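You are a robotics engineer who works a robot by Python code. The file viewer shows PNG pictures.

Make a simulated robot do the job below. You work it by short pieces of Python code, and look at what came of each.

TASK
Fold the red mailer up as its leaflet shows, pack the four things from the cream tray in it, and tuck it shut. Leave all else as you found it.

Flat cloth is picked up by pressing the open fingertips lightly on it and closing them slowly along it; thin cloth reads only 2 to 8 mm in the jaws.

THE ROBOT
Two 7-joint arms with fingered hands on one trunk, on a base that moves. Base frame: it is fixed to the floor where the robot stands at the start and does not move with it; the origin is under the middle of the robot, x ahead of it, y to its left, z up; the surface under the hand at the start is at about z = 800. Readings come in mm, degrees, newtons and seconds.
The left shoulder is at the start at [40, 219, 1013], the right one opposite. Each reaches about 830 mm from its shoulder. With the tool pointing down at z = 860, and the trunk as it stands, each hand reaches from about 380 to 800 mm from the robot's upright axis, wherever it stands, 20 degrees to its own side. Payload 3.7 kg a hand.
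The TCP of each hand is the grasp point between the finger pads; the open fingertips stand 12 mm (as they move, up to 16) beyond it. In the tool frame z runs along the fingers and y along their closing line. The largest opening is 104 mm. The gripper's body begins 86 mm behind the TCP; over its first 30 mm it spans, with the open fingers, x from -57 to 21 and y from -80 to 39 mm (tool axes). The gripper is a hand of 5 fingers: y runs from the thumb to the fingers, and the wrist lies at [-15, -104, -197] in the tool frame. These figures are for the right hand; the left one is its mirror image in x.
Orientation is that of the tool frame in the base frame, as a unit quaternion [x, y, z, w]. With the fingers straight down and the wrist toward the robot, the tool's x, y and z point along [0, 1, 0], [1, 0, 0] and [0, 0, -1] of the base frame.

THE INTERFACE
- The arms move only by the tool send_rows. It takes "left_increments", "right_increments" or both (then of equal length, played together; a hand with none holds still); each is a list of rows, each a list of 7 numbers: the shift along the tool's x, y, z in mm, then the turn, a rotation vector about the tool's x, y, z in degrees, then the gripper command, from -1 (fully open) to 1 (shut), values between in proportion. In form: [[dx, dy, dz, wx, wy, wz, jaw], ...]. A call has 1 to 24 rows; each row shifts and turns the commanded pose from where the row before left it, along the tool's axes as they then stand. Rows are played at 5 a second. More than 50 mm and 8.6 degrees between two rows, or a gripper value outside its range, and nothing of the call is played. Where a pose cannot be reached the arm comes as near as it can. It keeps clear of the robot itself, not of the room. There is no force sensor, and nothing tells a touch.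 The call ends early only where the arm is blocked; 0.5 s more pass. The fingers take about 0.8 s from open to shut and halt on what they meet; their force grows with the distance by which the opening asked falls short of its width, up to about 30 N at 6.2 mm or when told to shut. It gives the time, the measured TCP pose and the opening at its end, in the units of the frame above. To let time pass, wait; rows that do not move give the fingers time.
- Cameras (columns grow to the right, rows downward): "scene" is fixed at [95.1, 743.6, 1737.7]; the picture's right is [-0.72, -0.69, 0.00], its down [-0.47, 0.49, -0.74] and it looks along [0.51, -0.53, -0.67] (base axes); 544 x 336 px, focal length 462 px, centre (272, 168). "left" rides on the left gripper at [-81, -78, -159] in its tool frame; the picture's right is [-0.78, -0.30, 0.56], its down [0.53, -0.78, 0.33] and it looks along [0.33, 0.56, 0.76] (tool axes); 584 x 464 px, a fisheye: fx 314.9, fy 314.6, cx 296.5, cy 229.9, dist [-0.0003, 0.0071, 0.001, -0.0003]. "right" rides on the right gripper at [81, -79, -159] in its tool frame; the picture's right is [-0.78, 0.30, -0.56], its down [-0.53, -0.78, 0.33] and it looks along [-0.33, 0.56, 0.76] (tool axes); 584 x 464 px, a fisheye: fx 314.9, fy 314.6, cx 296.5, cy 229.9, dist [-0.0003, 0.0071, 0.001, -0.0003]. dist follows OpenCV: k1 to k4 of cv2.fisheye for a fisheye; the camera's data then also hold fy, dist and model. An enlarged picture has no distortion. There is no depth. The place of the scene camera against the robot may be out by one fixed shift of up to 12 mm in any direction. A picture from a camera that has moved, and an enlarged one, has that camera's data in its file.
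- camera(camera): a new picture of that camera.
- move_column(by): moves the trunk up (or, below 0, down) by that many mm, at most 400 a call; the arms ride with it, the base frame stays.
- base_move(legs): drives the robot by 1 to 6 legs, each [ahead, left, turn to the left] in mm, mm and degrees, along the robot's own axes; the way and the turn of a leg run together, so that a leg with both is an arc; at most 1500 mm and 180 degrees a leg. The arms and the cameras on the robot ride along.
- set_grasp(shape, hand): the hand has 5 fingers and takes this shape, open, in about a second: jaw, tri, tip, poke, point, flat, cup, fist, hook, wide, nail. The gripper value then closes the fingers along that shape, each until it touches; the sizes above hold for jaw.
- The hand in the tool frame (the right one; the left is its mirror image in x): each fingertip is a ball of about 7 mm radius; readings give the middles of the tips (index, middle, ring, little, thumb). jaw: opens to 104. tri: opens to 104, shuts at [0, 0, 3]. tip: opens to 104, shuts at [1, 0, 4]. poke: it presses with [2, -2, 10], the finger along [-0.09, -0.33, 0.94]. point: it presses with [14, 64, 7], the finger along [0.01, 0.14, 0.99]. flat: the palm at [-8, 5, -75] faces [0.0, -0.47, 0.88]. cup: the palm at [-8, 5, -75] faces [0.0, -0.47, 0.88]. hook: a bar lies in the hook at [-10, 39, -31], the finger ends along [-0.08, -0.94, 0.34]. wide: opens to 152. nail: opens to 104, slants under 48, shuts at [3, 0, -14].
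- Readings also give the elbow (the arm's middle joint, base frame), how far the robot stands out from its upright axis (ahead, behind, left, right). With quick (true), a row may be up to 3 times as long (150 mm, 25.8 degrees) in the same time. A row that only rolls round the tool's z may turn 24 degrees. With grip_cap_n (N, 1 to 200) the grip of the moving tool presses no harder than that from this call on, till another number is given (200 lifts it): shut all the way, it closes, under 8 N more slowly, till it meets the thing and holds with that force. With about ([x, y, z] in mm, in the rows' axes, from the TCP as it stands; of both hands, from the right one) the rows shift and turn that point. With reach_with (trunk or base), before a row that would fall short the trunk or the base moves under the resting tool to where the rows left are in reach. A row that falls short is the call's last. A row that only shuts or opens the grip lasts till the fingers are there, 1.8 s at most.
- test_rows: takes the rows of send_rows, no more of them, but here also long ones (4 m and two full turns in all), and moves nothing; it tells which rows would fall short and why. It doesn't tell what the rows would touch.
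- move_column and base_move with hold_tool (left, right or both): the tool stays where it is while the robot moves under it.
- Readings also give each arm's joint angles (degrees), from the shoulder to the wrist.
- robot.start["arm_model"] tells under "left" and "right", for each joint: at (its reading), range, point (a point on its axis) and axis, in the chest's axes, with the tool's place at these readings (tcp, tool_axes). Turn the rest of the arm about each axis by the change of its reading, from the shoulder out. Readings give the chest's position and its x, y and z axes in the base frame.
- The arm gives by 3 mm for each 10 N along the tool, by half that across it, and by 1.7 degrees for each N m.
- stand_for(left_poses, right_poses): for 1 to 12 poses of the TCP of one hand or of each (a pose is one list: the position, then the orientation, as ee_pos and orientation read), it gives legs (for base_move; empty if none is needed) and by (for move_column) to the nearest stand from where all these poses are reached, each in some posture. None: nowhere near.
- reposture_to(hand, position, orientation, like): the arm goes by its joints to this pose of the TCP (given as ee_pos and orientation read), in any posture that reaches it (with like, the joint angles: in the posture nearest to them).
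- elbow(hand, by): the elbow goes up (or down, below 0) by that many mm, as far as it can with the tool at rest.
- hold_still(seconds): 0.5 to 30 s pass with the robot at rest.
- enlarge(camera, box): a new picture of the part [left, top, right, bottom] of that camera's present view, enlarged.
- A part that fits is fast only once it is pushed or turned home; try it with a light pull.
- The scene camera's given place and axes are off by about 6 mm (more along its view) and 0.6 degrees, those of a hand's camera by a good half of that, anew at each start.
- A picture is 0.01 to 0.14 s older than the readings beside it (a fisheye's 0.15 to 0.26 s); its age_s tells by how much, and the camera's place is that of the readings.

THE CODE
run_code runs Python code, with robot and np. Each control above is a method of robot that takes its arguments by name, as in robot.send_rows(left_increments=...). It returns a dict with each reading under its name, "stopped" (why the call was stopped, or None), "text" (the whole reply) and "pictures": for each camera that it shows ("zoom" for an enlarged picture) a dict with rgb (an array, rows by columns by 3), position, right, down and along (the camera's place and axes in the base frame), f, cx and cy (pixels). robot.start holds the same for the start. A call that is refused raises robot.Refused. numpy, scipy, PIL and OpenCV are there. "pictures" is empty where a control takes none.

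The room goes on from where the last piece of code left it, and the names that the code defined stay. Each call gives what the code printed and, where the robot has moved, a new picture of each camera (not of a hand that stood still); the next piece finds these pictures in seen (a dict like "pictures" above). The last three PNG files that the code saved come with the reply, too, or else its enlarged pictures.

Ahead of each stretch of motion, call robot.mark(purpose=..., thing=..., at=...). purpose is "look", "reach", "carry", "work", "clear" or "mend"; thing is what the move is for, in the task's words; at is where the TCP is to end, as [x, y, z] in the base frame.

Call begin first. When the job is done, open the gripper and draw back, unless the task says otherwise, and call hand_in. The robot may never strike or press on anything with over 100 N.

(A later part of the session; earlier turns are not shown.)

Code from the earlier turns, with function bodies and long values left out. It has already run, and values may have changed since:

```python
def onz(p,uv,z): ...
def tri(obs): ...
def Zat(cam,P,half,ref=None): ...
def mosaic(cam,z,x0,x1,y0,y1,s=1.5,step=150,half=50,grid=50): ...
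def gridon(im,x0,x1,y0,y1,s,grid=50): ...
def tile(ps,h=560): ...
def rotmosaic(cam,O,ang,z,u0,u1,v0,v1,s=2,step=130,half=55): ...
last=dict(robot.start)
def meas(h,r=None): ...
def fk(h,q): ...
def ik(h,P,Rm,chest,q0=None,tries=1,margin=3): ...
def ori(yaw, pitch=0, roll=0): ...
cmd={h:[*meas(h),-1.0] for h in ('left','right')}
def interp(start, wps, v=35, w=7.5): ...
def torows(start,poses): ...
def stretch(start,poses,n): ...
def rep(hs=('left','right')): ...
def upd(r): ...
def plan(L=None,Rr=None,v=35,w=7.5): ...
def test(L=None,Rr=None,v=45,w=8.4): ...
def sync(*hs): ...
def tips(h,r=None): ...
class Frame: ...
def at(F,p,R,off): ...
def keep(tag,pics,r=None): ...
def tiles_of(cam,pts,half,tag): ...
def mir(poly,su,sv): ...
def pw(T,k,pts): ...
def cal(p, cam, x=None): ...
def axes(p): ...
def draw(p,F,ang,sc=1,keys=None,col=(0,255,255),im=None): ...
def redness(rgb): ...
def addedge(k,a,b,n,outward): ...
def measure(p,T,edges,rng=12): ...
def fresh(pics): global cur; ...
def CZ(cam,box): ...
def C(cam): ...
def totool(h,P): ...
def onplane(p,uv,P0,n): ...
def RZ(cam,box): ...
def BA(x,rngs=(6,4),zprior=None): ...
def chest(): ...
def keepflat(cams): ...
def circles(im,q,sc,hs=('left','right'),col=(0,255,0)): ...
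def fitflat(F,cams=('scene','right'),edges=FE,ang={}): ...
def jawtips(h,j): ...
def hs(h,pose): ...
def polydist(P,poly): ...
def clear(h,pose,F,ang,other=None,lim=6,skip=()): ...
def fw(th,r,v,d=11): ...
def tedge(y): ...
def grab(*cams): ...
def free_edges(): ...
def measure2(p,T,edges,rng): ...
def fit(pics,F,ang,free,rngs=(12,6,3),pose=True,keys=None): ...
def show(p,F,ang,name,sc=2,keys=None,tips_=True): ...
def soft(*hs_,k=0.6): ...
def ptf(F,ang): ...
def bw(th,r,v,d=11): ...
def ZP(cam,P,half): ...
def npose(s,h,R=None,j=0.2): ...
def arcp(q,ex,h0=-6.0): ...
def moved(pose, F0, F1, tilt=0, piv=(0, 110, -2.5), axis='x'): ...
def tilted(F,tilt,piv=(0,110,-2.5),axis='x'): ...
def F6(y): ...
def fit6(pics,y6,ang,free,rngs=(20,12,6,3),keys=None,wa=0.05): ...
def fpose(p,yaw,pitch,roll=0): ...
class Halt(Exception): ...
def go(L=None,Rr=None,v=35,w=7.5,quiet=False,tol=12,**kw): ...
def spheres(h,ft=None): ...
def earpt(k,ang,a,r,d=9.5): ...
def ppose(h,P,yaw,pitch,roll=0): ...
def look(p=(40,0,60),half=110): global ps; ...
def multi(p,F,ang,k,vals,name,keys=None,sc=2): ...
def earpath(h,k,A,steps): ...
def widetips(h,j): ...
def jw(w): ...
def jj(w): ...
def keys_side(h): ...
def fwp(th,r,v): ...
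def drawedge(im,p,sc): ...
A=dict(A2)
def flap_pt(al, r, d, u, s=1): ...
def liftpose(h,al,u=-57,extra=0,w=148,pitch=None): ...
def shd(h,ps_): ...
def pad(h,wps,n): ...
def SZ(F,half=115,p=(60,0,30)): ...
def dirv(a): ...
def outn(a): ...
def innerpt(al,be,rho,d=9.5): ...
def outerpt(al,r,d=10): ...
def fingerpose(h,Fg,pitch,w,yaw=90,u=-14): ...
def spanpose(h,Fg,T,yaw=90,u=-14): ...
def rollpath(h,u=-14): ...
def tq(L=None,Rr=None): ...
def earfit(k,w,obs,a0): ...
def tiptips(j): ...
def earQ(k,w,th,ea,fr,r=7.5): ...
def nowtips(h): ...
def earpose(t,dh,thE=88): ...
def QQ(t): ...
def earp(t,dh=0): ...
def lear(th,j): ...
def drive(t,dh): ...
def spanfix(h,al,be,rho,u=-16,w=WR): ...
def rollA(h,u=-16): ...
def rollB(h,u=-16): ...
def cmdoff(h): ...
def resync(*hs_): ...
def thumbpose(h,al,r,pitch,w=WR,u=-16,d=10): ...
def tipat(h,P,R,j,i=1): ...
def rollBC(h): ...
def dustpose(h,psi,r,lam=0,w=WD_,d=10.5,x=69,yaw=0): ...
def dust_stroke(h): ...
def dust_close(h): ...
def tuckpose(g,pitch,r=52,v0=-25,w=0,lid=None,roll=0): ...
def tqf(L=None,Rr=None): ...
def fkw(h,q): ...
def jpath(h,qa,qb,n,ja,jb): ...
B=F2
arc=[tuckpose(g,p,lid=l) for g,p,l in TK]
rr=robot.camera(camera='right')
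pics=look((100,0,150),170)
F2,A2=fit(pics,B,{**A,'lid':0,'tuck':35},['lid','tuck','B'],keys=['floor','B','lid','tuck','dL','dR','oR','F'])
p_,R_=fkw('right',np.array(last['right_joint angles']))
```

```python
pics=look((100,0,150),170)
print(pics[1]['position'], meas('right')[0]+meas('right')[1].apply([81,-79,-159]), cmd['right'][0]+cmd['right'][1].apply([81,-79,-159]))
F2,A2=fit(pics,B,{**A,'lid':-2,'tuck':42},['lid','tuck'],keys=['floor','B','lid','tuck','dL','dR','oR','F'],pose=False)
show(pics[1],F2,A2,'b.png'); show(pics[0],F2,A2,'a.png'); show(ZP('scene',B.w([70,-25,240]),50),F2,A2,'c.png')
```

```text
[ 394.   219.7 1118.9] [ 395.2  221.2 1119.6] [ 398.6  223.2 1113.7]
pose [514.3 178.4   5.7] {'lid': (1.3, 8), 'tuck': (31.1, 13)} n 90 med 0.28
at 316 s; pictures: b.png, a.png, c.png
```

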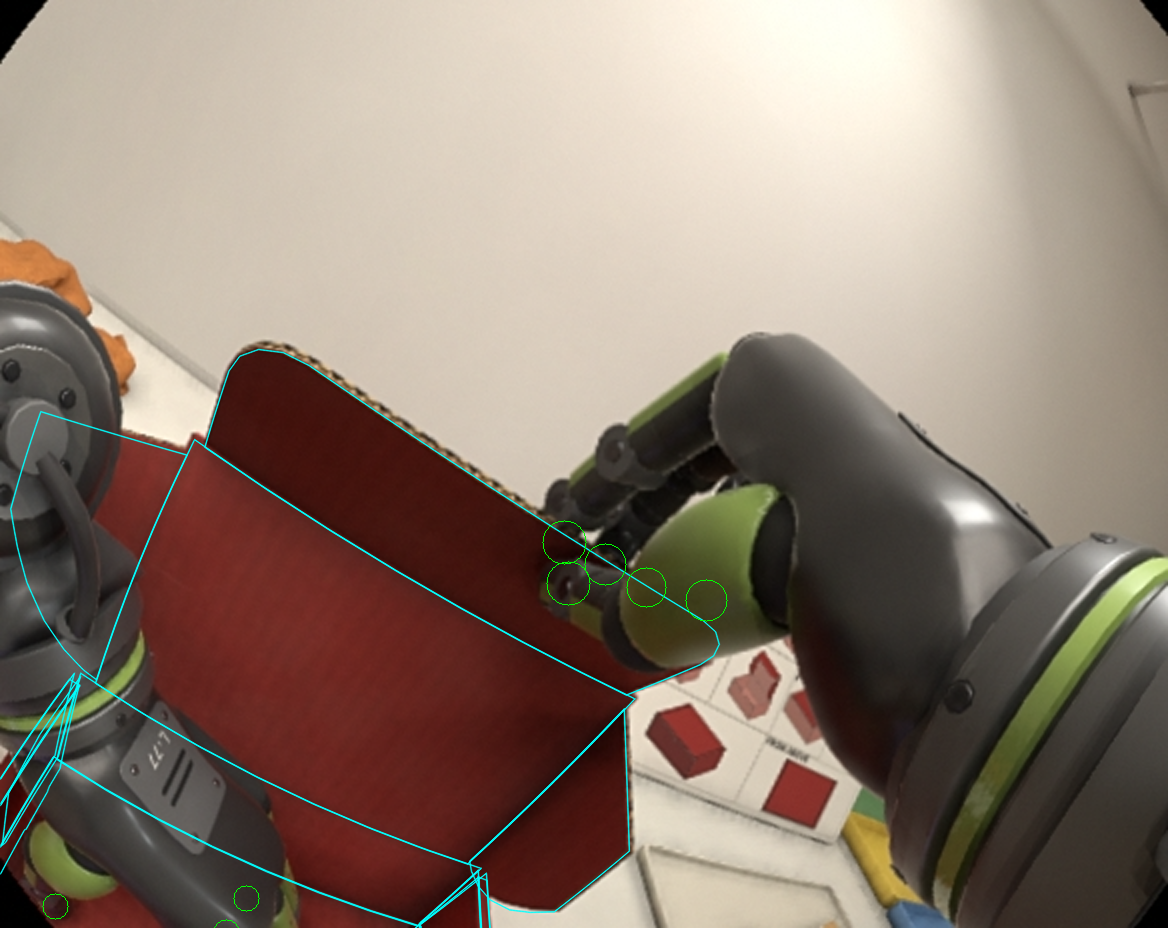

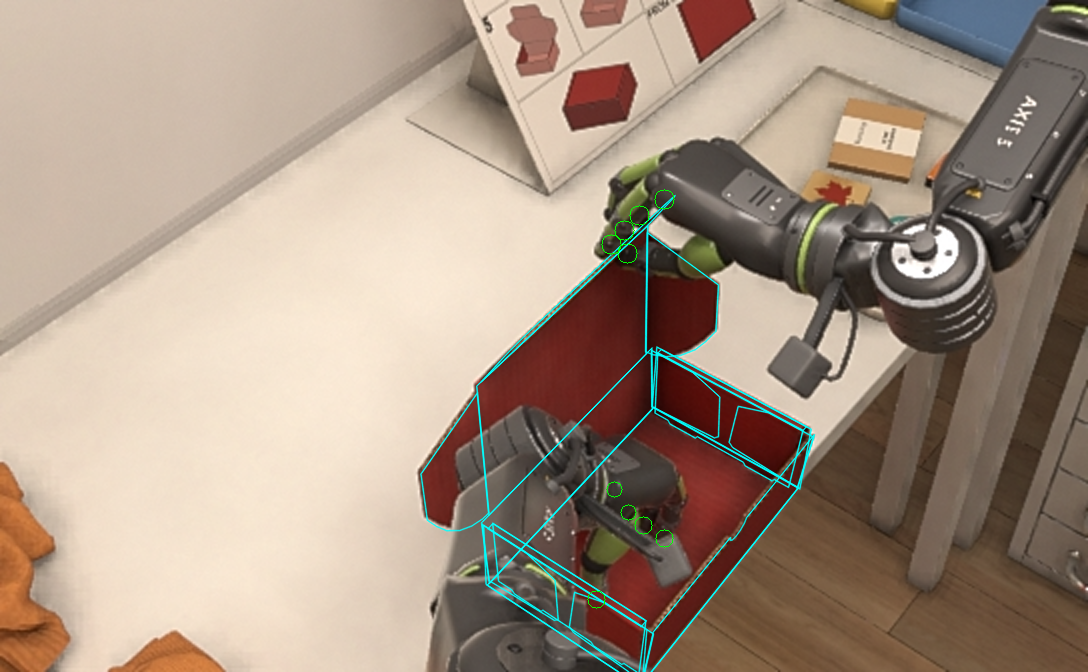

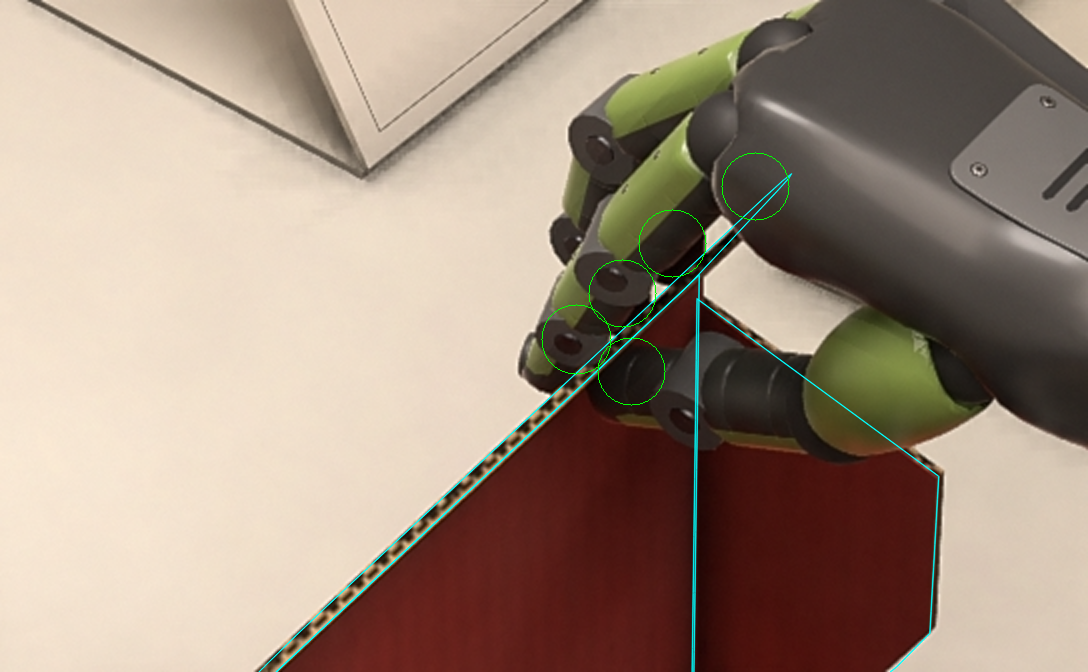

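```python
r=upd(robot.hold_still(seconds=0.5)); rep(['right','left']); print(last['right_fingertips'])
pics=look((100,0,150),170)
F2,A2=fit(pics,B,{**A,'lid':0,'tuck':35},['lid','tuck'],keys=['floor','B','lid','tuck','dL','dR','oR','F'],pose=False)
show(ZP('right',meas('right')[0],80),F2,A2,'b.png'); show(ZP('scene',B.w([70,-25,240]),50),F2,A2,'c.png')
```

```text
right tcp [ 569.8  158.4 1054.8] err [-1.1 -0.5  6.4] rot [-0.  -0.7  0.3] w 0.0 q [ 112   19 -112  117   23  -85  111] elb [ 363 -152 1232]
left tcp [503.5 213.6 814.2] err [ 2.3 -2.6  8.3] rot [-0.4 -0.4  0.4] w 59.2 q [  97   27 -122   84  -42   36  117] elb [ 325  504 1145]
[[9.2, 3.4, 3.6], [-10.4, 4.0, 2.7], [-27.0, 4.2, 1.0], [-42.3, 4.8, -11.7], [0.7, -8.0, 2.1]]
pose [514.3 178.4   5.7] {'lid': (1.4, 13), 'tuck': (31.4, 14)} n 96 med 0.52
at 317 s; pictures: scene, b.png, c.png
```

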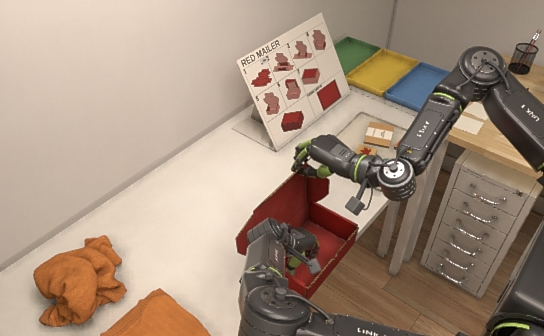

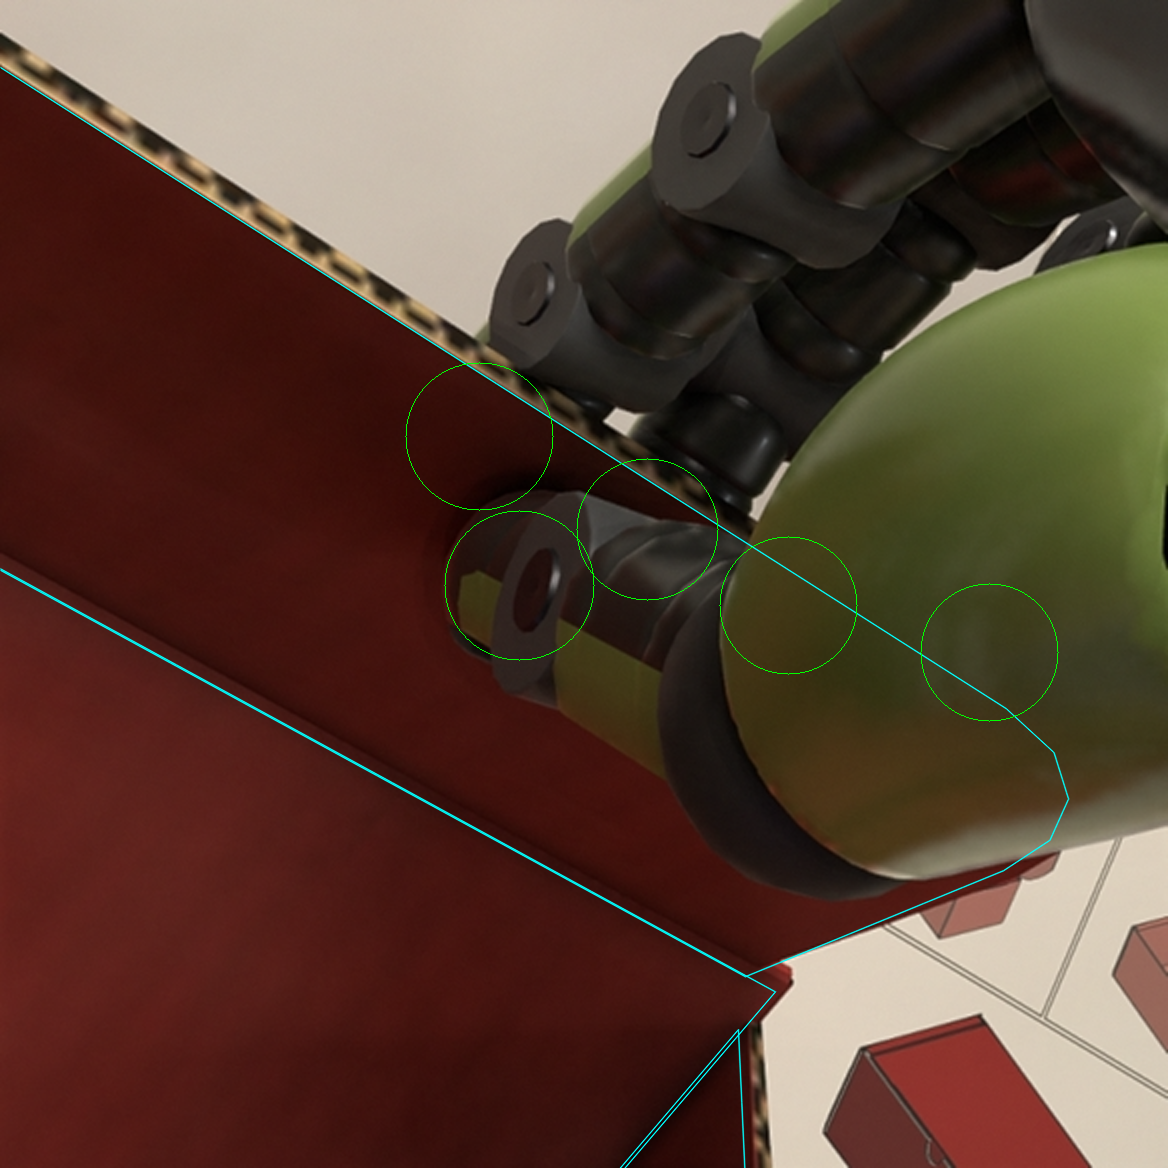

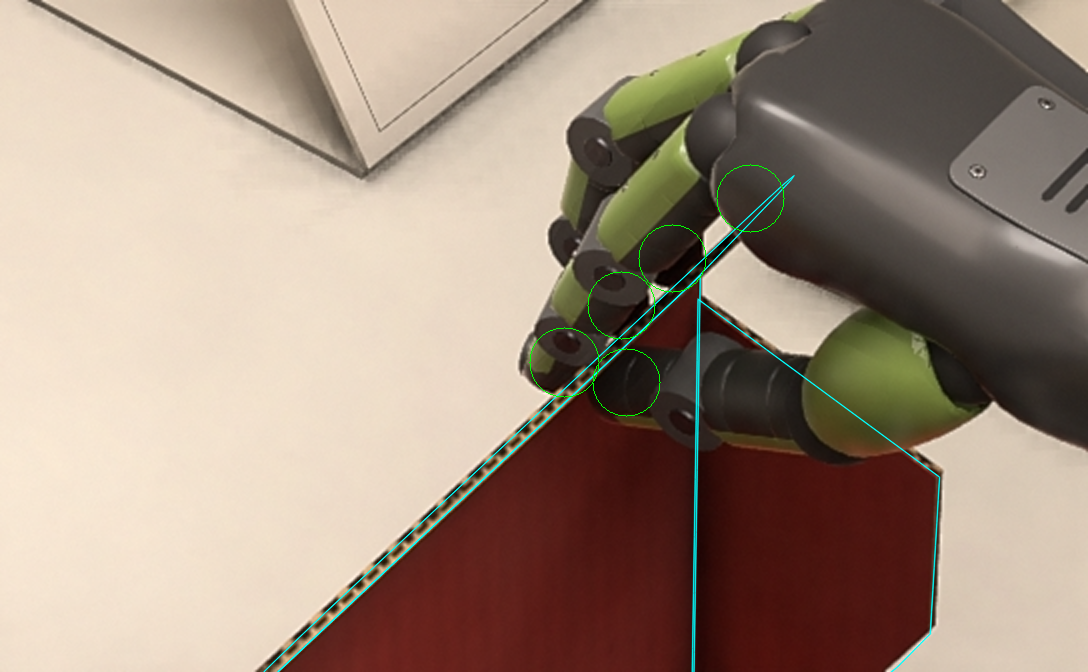

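```python
TK=[(58,52,-1),(72,60,-3)]
arc=[tuckpose(g,p,lid=l,r=50) for g,p,l in TK]
for q in arc: print(np.round(B.b(q[0]),1))
print(tq(Rr=arc))
try: r=go(Rr=arc,w=6,grip_cap_n=30,tol=14)
except Halt as e: print(e)
print(last['right_fingertips'])
pics=look((100,0,150),170)
F2,A2=fit(pics,B,{**A,'lid':0,'tuck':58},['lid','tuck'],keys=['floor','B','lid','tuck','dL','dR','oR','F'],pose=False)
show(pics[1],F2,A2,'b.png'); show(ZP('scene',B.w([70,-25,220]),70),F2,A2,'c.png')
```

```text
[ 43.3 -25.  236.4]
[ 42.2 -25.  226.6]
('every row is in reach', 3)
right tcp [ 557.3  158.5 1033.4] err [-1.5  0.8  3.7] rot [ 0.1 -0.5  0. ] w 0.0 q [ 106   14 -123  120   -1 -102  122] elb [ 382 -122 1198]
[[5.4, 3.9, 3.7], [-11.0, 3.3, 2.9], [-27.0, 4.2, 1.0], [-41.8, 4.1, -12.4], [0.5, -7.9, 1.6]]
pose [514.3 178.4   5.7] {'lid': (-2.5, 20), 'tuck': (68.3, 31)} n 122 med 0.27
at 318 s; pictures: scene, right, b.png, c.png
```

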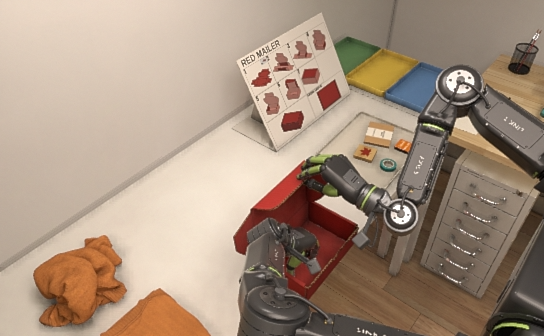

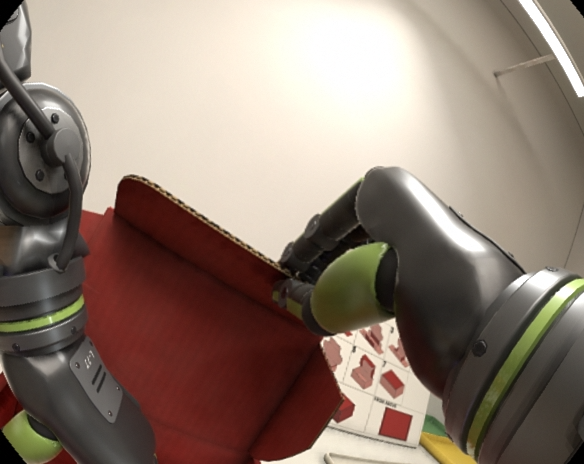

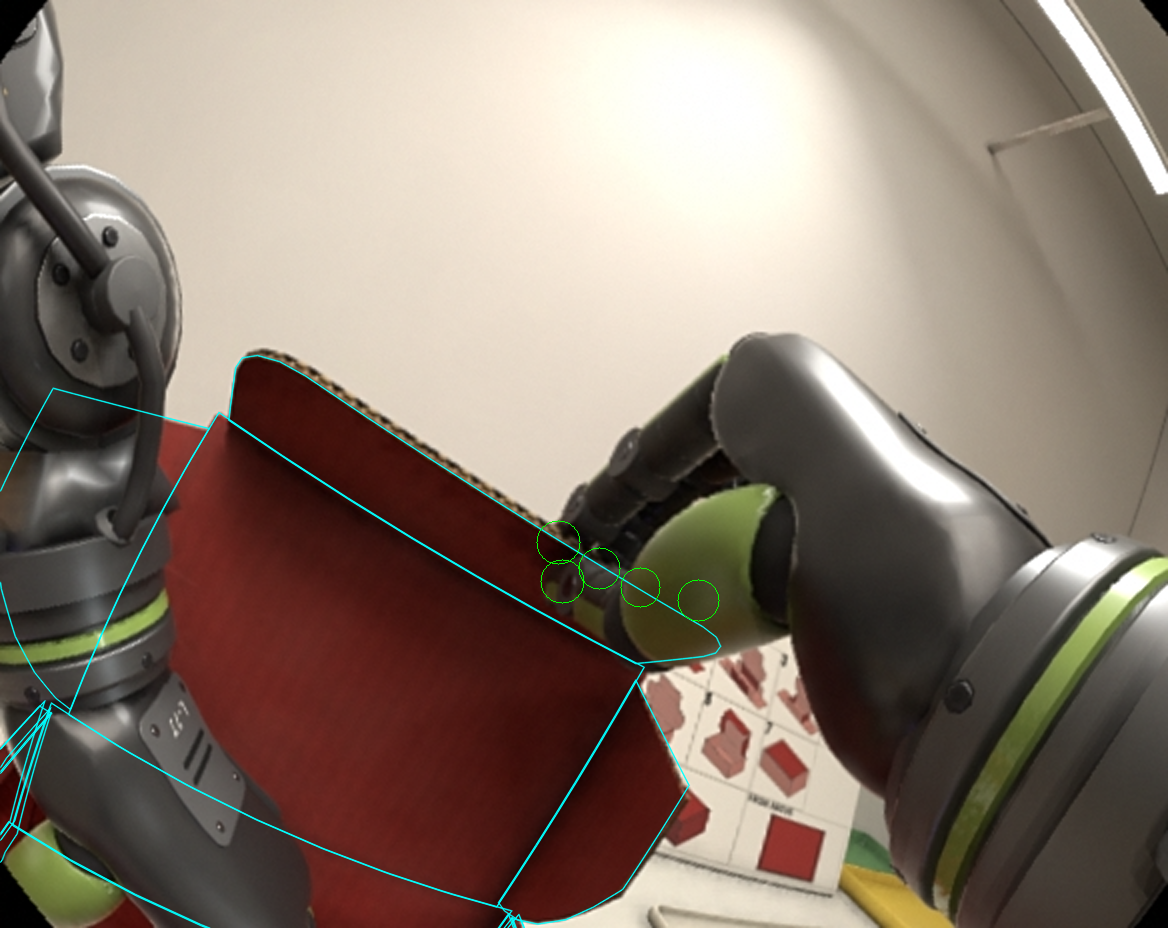

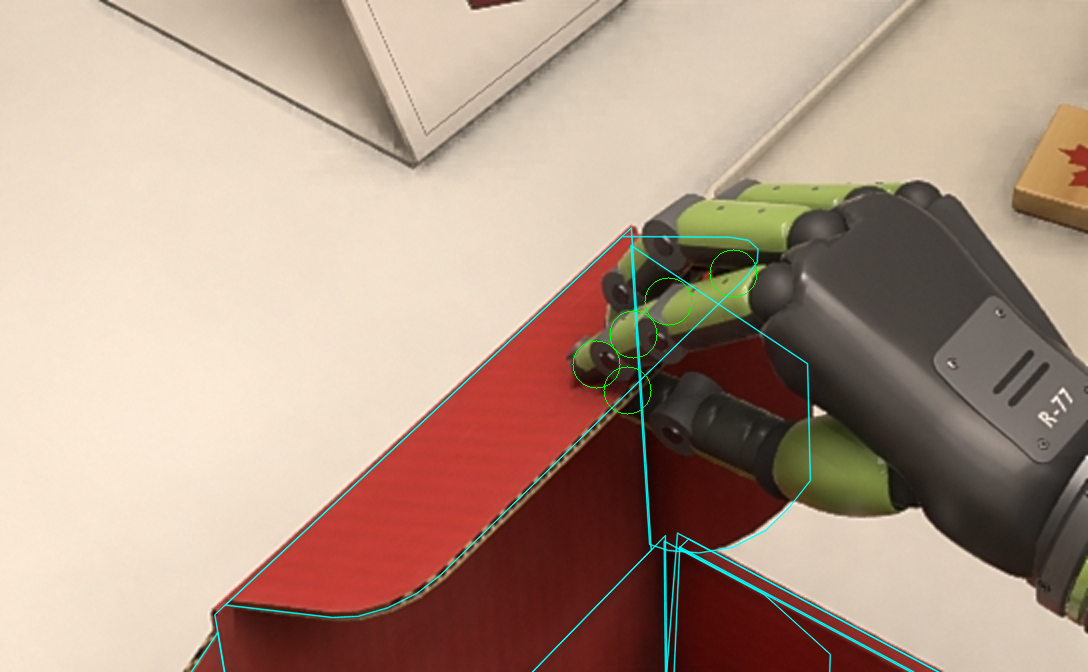

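```python
TK=[(95,69,-5),(118,78,-7)]
arc=[tuckpose(g,p,lid=l,r=51) for g,p,l in TK]
for q in arc: print(np.round(B.b(q[0]),1))
res=tqf(Rr=arc); print(res)
if res[0].startswith('every'):
    try: r=go(Rr=arc,w=5,v=14,tol=14)
    except Halt as e: print(e)
    print(last['right_fingertips'])
    pics=look((100,0,150),170)
    F2,A2=fit(pics,B,{**A,'lid':-7,'tuck':113},['lid','tuck'],keys=['floor','B','lid','tuck','dL','dR','oR','F'],pose=False)
    show(pics[1],F2,A2,'b.png'); show(ZP('scene',B.w([70,-25,200]),80),F2,A2,'c.png')
```

```text
[ 40.6 -25.  208. ]
[ 46.8 -25.  188.1]
('every row is in reach', 4)
right tcp [560.7 159.2 998.2] err [-2.7  1.1  7. ] rot [ 0.1 -1.5  0.2] w 0.0 q [  88   12 -127  107  -33 -112  119] elb [ 389 -110 1102]
[[5.4, 3.9, 3.7], [-11.2, 5.2, 2.6], [-27.2, 3.1, 0.1], [-42.2, 2.7, -12.8], [0.5, -9.1, 2.2]]
pose [514.3 178.4   5.7] {'lid': (-7.3, 20), 'tuck': (111.0, 25)} n 97 med 0.34
at 319 s; pictures: scene, right, b.png, c.png
```

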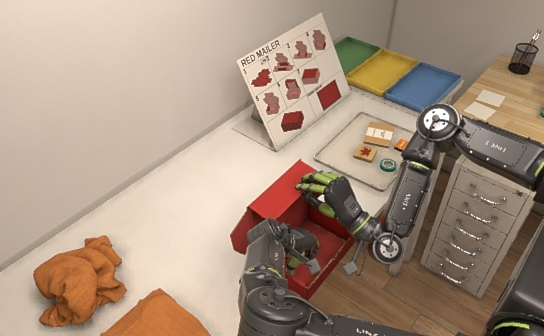

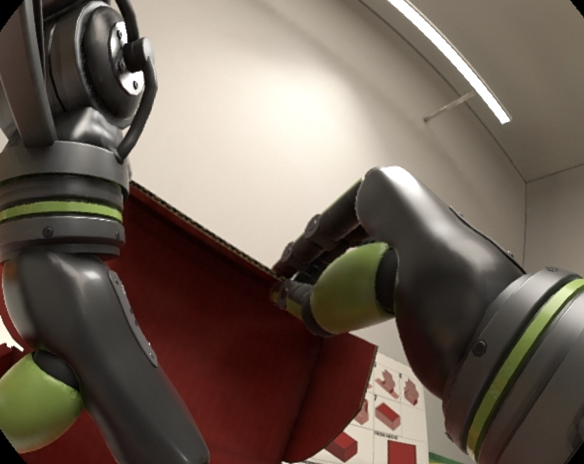

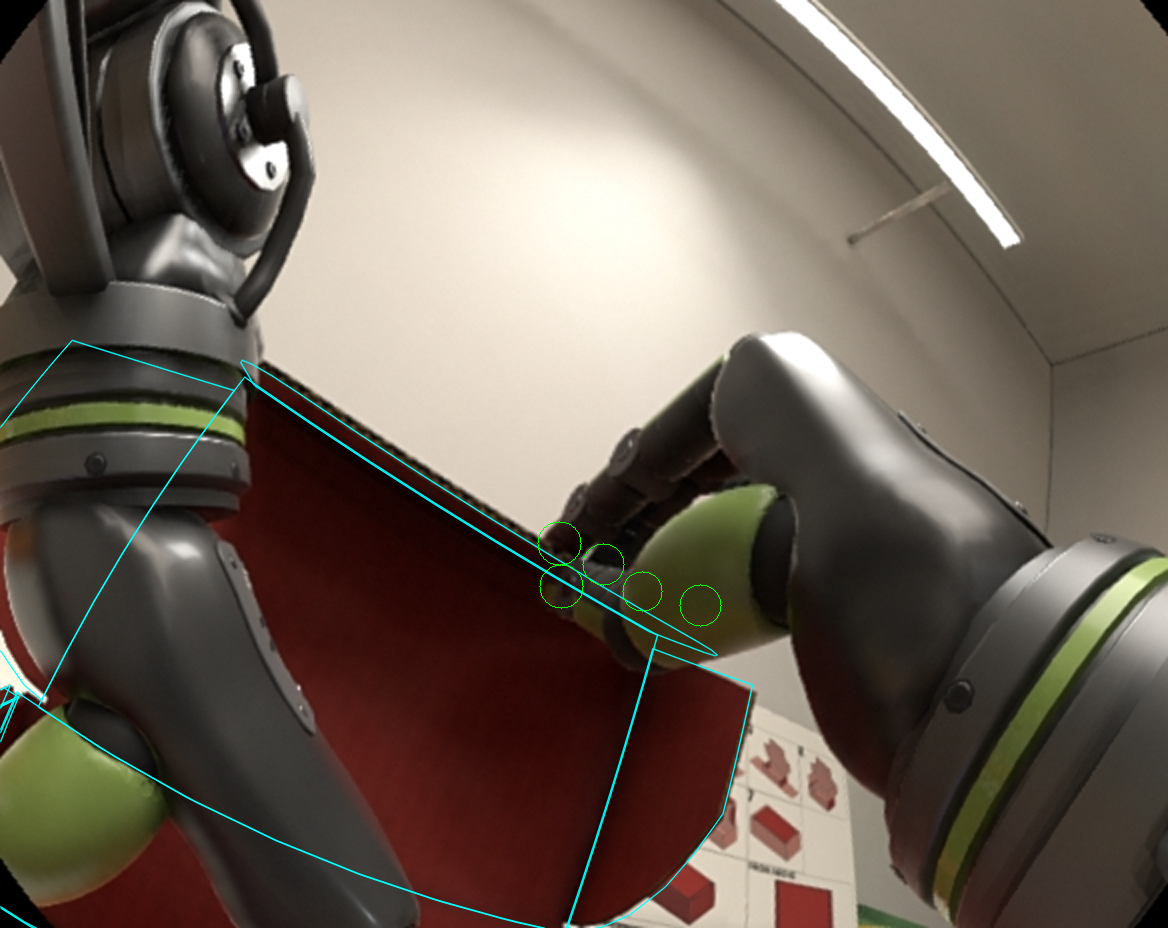

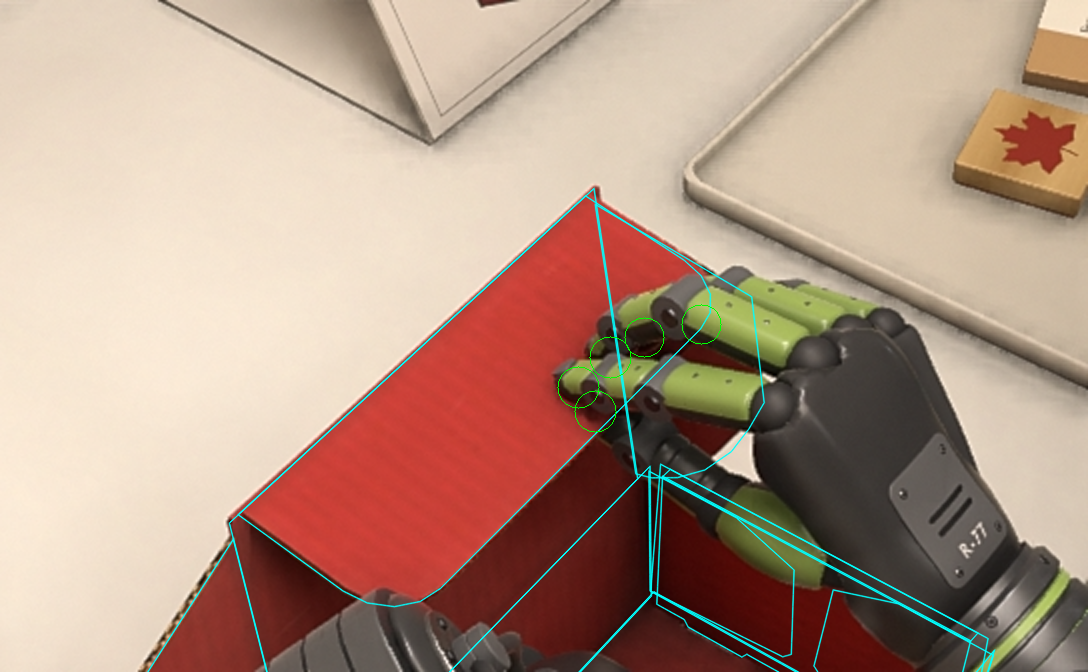

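```python
A.update(tuck=61,lid=-1)
ch=chest(); ql=np.array(last['left_joint angles'])
outD=dustpose('left',6,84,d=24,yaw=10); preD=dustpose('left',6,52,d=20,yaw=10)
print(np.round(B.b(outD[0])),np.round(B.b(preD[0])))
Lp=[(B.w([-20,42,50]),B.ori(-90,0),jw(56)),(B.w([-28,55,100]),B.ori(-88,0),jw(52)),(B.w([-25,135,125]),B.ori(-65,0,-15),jw(47)),(B.w([20,215,140]),B.ori(-35,0,-45),jw(47)),(B.w([85,222,142]),B.ori(-18,0,-72),jw(47)),outD,preD]
q=ql
for w in Lp+dust_stroke('left')+dust_close('left'):
    e,q,pts=ik('left',w[0],w[1],ch,q); print(np.round(B.b(w[0])),round(e,1),np.round(q),round(shd('left',w)))
print(tqf(L=Lp)); print(tqf(L=Lp+dust_stroke('left')+dust_close('left')))
for q in interp(cmd['left'],Lp): print(np.round(B.b(q[0])),clear('left',q,B,A,lim=8))
```

```text
[126. 183. 138.] [125. 150. 138.]
[-20.  42.  50.] 0.0 [ 102.   30. -123.   90.  -43.   37.  123.] 460
[-28.  55. 100.] 0.0 [ 110.   34. -124.   95.  -43.   39.  127.] 441
[-25. 135. 125.] 0.0 [ 115.   45. -128.   94.  -36.   45.  140.] 445
[ 20. 215. 140.] 0.0 [ 104.   54. -124.   75.  -14.   56.  148.] 509
[ 85. 222. 142.] 0.0 [  86.   49. -113.   55.    9.   62.  150.] 560
[126. 183. 138.] 0.0 [  77.   43. -106.   50.   21.   57.  149.] 570
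[125. 150. 138.] 0.0 [  77.   42. -105.   55.   22.   51.  148.] 560
[116. 150. 139.] 0.0 [  77.   46. -104.   62.   23.   46.  146.] 544
[100. 151. 140.] 0.0 [  76.   50. -102.   70.   24.   41.  142.] 522
[ 83. 148. 139.] 0.0 [ 73.  54. -99.  79.  27.  33. 137.] 496
[ 71. 142. 138.] 0.0 [ 70.  57. -95.  86.  31.  27. 131.] 473
[ 64. 132. 139.] 0.0 [ 68.  58. -93.  89.  32.  25. 129.] 464
[ 61. 120. 140.] 0.0 [ 67.  57. -92.  90.  33.  22. 128.] 458
[ 60. 108. 142.] 0.0 [ 67.  56. -91.  92.  34.  20. 126.] 454
[ 63.  95. 143.] 0.0 [ 66.  55. -89.  92.  34.  18. 125.] 454
[ 65.  85. 143.] 0.0 [ 65.  53. -88.  91.  35.  17. 125.] 455
[ 68.  77. 143.] 0.0 [ 65.  52. -88.  91.  35.  16. 124.] 456
[ 71.  71. 142.] 0.0 [ 65.  51. -87.  90.  35.  16. 124.] 458
[ 73.  68. 142.] 0.0 [ 65.  50. -87.  90.  35.  15. 124.] 460
[ 74.  65. 141.] 0.0 [ 65.  50. -87.  90.  35.  15. 124.] 461
('every row is in reach', 21)
('every row is in reach', 34)
[-15.  40.  26.] sL/thumb46:5 iL/thumb46:3
[-20.  42.  50.] iL/thumb44:7
[-24.  48.  75.] 
[-28.  55. 100.] 
[-27.  75. 106.] 
[-27.  95. 112.] 
[-26. 115. 119.] 
[-25. 135. 125.] 
[-18. 148. 127.] 
[-10. 162. 130.] 
[ -3. 175. 132.] 
[  5. 188. 135.] 
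[ 12. 202. 137.] 
[ 20. 215. 140.] 
[ 33. 216. 140.] 
[ 46. 218. 141.] 
[ 59. 219. 141.] 
[ 72. 221. 142.] 
[ 85. 222. 142.] 
[ 99. 209. 141.] 
[112. 196. 139.] 
[126. 183. 138.] 
[125. 150. 138.] dL/thumb41:3
at 319 s; pictures: scene
```

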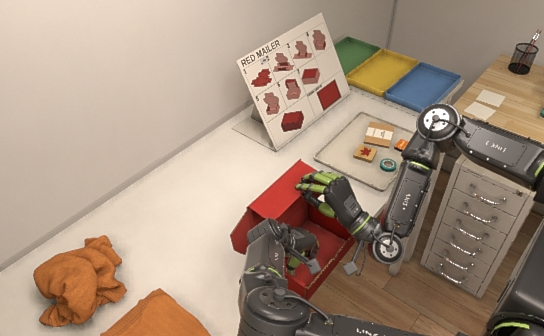

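```python
rel=[tuckpose(92,68,lid=-5,r=51)+(2,),tuckpose(70,58,lid=-3,r=52,w=4)+(2,),tuckpose(62,54,lid=-2,r=62,w=30)+(1,),(B.w([0,-32,236]),B.ori(0,46,0),jw(46),2)]
for q in rel: print(np.round(B.b(q[0]),1))
print(tq(Rr=rel))
robot.mark(purpose='clear',thing='tuck flap of the red mailer',at=list(map(float,rel[-1][0])))
r=go(Rr=rel,w=8.2,tol=14)
pics=look((100,0,150),170)
F2,A2=fit(pics,B,{**A,'lid':-2,'tuck':61},['lid','tuck','dR','dL'],keys=['floor','B','lid','tuck','dL','dR','oR','F'])
show(pics[1],F2,A2,'b.png'); show(pics[0],F2,A2,'c.png')
```

```text
[ 41.  -25.  210.7]
[ 41.2 -25.  229.2]
[ 34.1 -25.  240.6]
[ -0. -32. 236.]
('every row is in reach', 7)
right tcp [ 516.8  146.3 1040.2] err [-0.7 -0.2  1.1] rot [ 0.3 -0.1  0.1] w 42.2 q [  93   24  -98  129    7 -102   99] elb [ 380 -172 1140]
pose [522.2 180.1   5.5] {'lid': (0.7, 21), 'tuck': (57.5, 34), 'dR': (84.1, 24), 'dL': (3.6, 10)} n 141 med 0.24
at 321 s; pictures: scene, right, b.png, c.png
```

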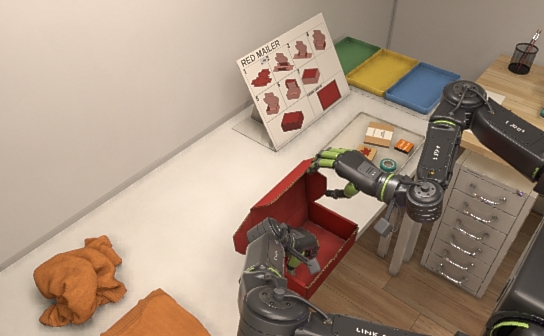

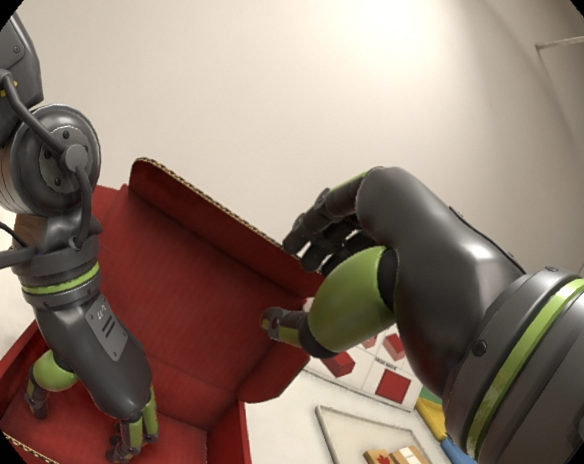

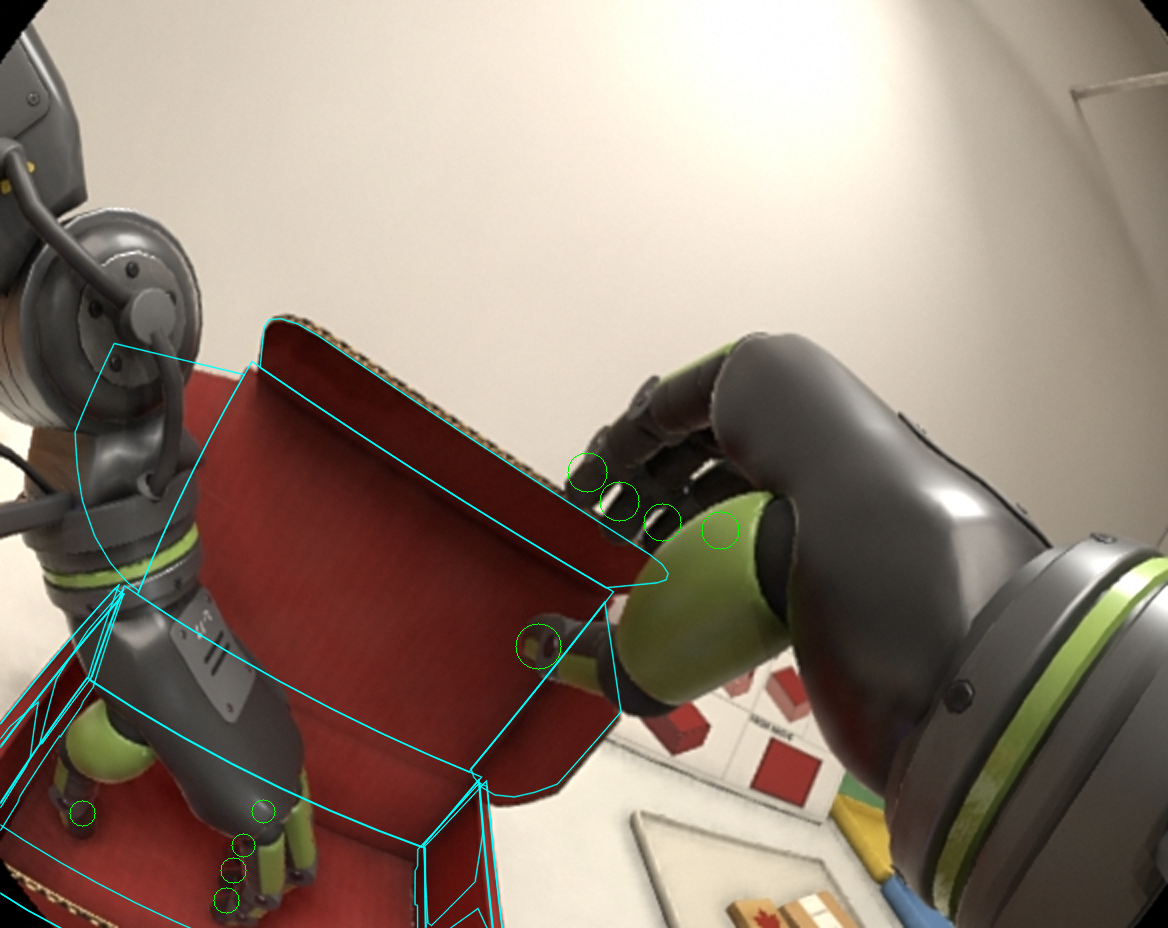

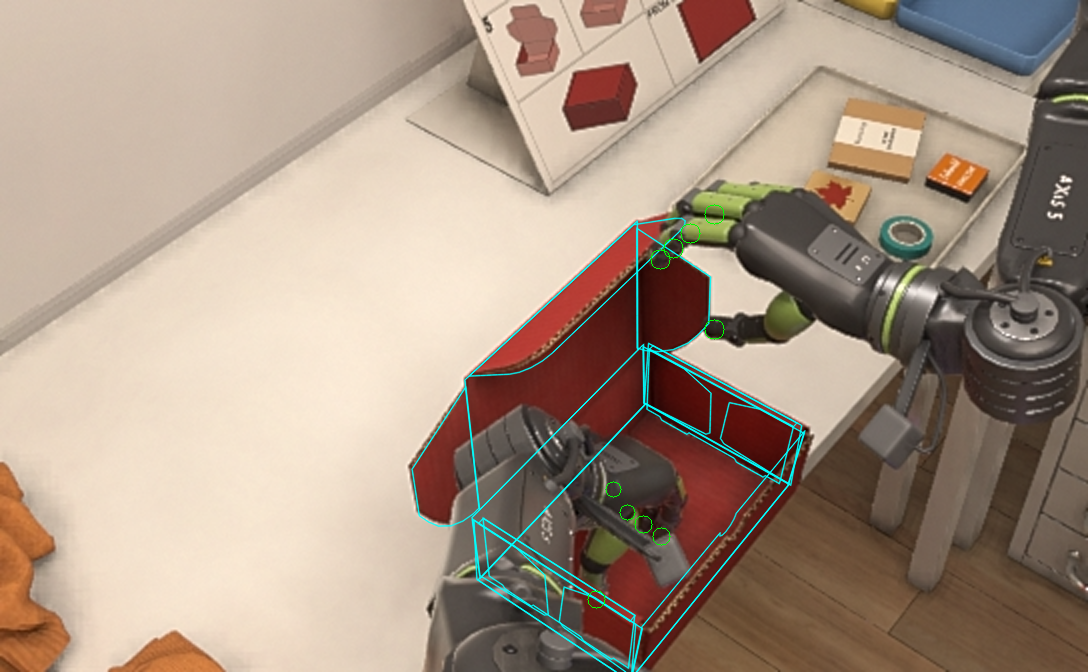

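```python
pics=look((100,0,150),170)
F2,A2=fit(pics,B,{**A,'lid':-2,'tuck':58},['lid','tuck','dR','dL'],keys=['floor','B','lid','tuck','dL','dR','oR','F'],pose=False)
F3,A3=fit(pics,B,A2,['lid','tuck','dR','dL','B','F'],keys=['floor','B','lid','tuck','dL','dR','oR','F'],rngs=(3,2))
A.update({k:A2[k] for k in ['lid','tuck','dR','dL']})
show(pics[1],F2,A2,'b.png'); show(pics[0],F2,A2,'c.png')
outD=dustpose('left',6,84,d=24,yaw=10); preD=dustpose('left',6,52,d=22,yaw=10)
Lp=[(B.w([-20,40,50]),B.ori(-90,0),jw(54),2),(B.w([-28,55,100]),B.ori(-88,0),jw(50),2),(B.w([-25,135,125]),B.ori(-65,0,-15),jw(47),4),(B.w([20,215,140]),B.ori(-35,0,-45),jw(47),5),(B.w([85,222,142]),B.ori(-18,0,-72),jw(47),4),outD+(2,)]
Rp=[(B.w([-22,-40,200]),B.ori(0,34,0),jw(50),5),(B.w([-22,-28,130]),B.ori(0,14,0),jw(56),4),(B.w([-8,-18,60]),B.ori(0,0,0),jw(60),4),(B.w([-5,-15,14]),B.ori(0,0,0),jw(60),3),(B.w([-5,-15,2.5]),B.ori(0,0,0),jw(60),3)]
P,n=plan(Lp,Rp); print(tq(L=Lp,Rr=Rp),n)
for a,b in zip(P['left'],P['right']): print(np.round(B.b(a[0])),np.round(B.b(b[0])),clear('left',a,B,A,b,lim=8),'|',clear('right',b,B,A,lim=8))
```

```text
pose [514.3 178.4   5.7] {'lid': (-2.9, 21), 'tuck': (60.5, 36), 'dR': (85.7, 16), 'dL': (0.4, 11)} n 135 med 0.25
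pose [514.2 179.    5.4] {'lid': (5.5, 19), 'tuck': (57.5, 25), 'dR': (83.3, 9), 'dL': (3.0, 5), 'B': (80.4, 1), 'F': (86.4, 3)} n 103 med 0.09
('every row is in reach', 20) 20
[-15.  39.  26.] [ -4. -34. 229.] sL/thumb46:7 iL/thumb46:5 | 
[-20.  40.  50.] [ -8. -35. 222.]  | 
[-24.  47.  75.] [-13. -37. 215.]  | 
[-28.  55. 100.] [-17. -38. 209.]  | 
[-27.  75. 106.] [-21. -40. 202.]  | 
[-27.  95. 112.] [-22. -38. 188.]  | 
[-26. 115. 119.] [-22. -35. 171.]  | 
[-25. 135. 125.] [-22. -32. 154.]  | 
[-18. 148. 127.] [-22. -29. 138.]  | 
[-10. 162. 130.] [-20. -27. 121.]  | 
[ -3. 175. 132.] [-17. -24. 105.]  | 
[  5. 188. 135.] [-14. -22.  88.]  | 
[ 12. 202. 137.] [-10. -20.  71.]  | 
[ 20. 215. 140.] [ -8. -18.  55.]  | 
[ 36. 217. 140.] [ -7. -17.  41.]  | 
[ 52. 218. 141.] [ -6. -16.  26.]  | 
[ 69. 220. 141.] [ -5. -15.  13.]  | floor/middle10:2 table/middle10:6
[ 85. 222. 142.] [ -5. -15.  10.]  | floor/middle10:-1 table/middle10:2
[107. 202. 140.] [ -5. -15.   6.]  | floor/middle10:-5 table/middle10:-2
[128. 183. 137.] [ -5. -15.   2.]  | floor/thumb40:-8 table/middle10:-5
at 321 s; pictures: scene, b.png, c.png
```

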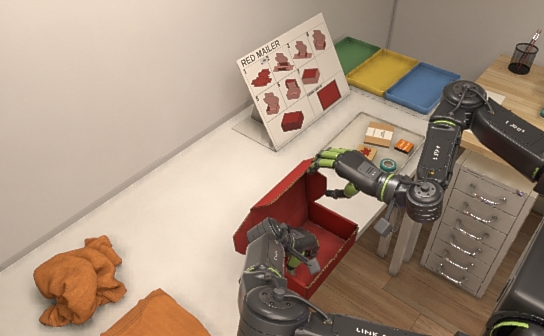

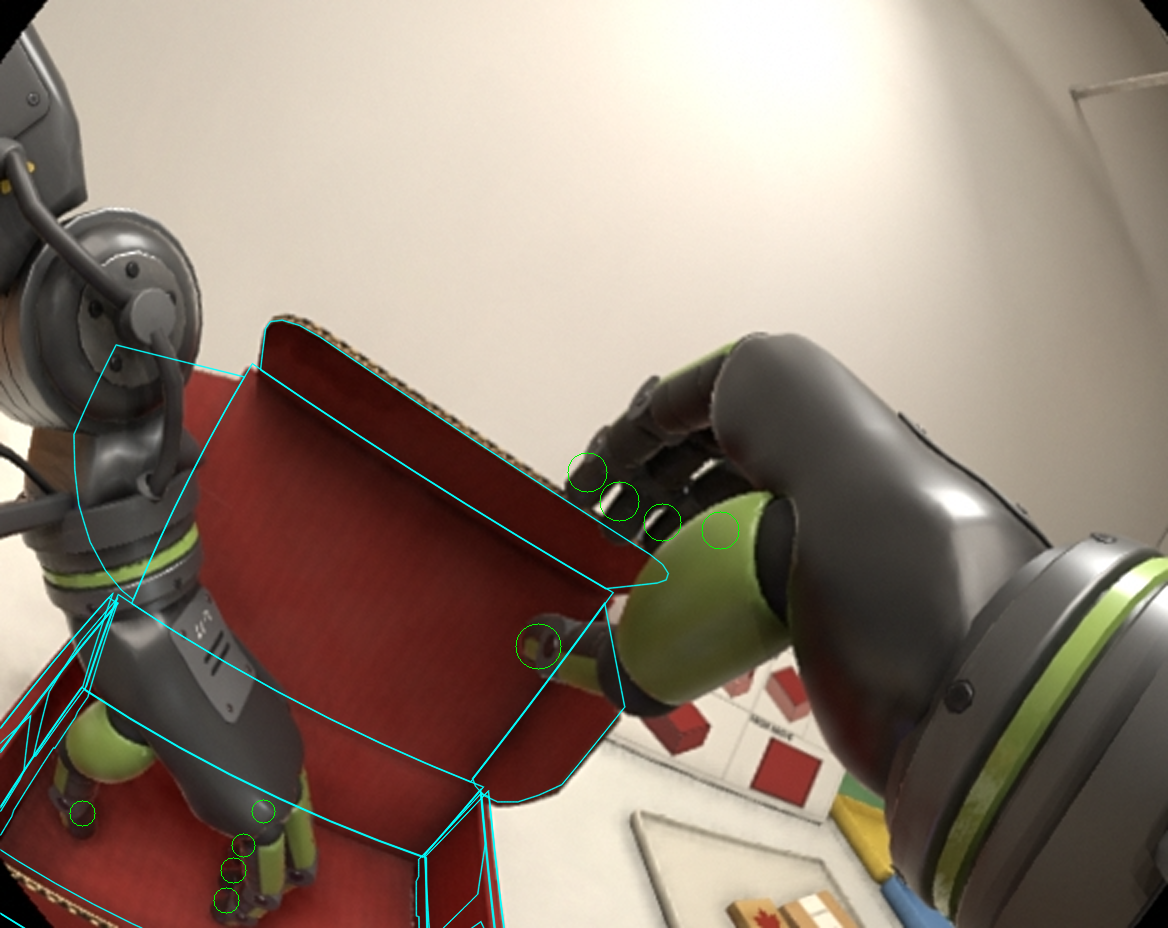

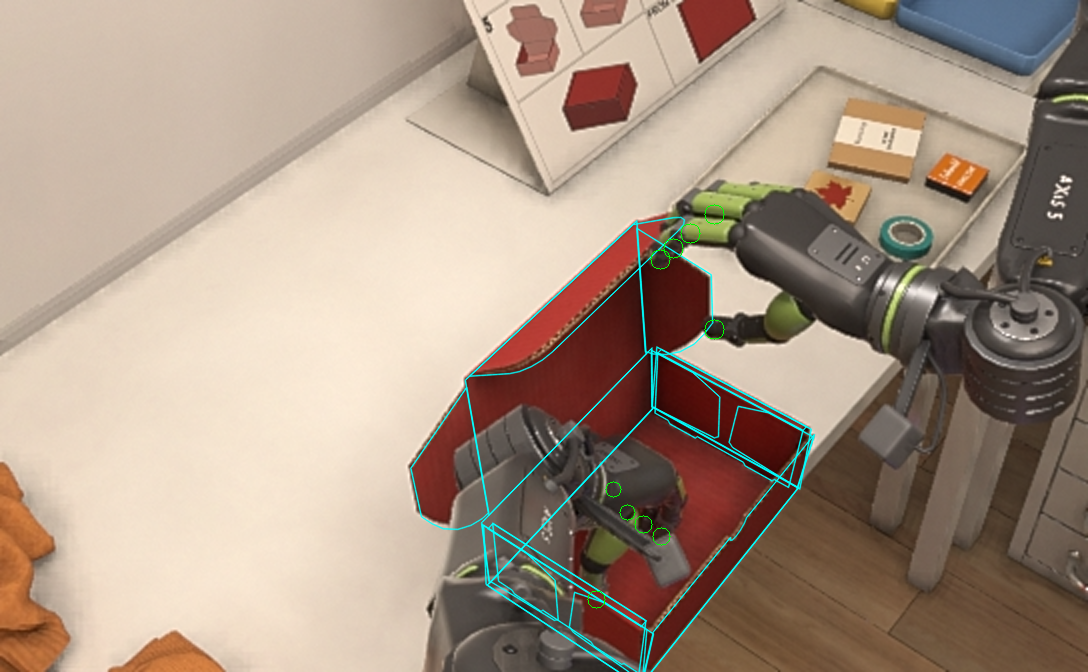

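```python
zr=ZP('right',B.w([70,-100,70]),55); zs=ZP('scene',B.w([60,-90,80]),35); zl=ZP('left',B.w([70,-100,70]),50); zl2=ZP('left',B.w([60,100,72]),60)
F3,A3=fit(pics+[zr,zs,zl,zl2],B,{**A,'B':81,'lid':4},['lid','tuck','dR','dL','B','F'],keys=['floor','B','lid','tuck','dL','dR','oR','F'],rngs=(5,3,2))
show(zr,F3,A3,'a.png'); show(zs,F3,A3,'b.png'); show(zl2,F3,A3,'c.png')
```

```text
pose [513.4 178.5   5.5] {'lid': (7.7, 23), 'tuck': (56.8, 27), 'dR': (83.5, 29), 'dL': (3.3, 7), 'B': (78.7, 0), 'F': (87.7, 3)} n 142 med 0.22
at 321 s; pictures: a.png, b.png, c.png
```

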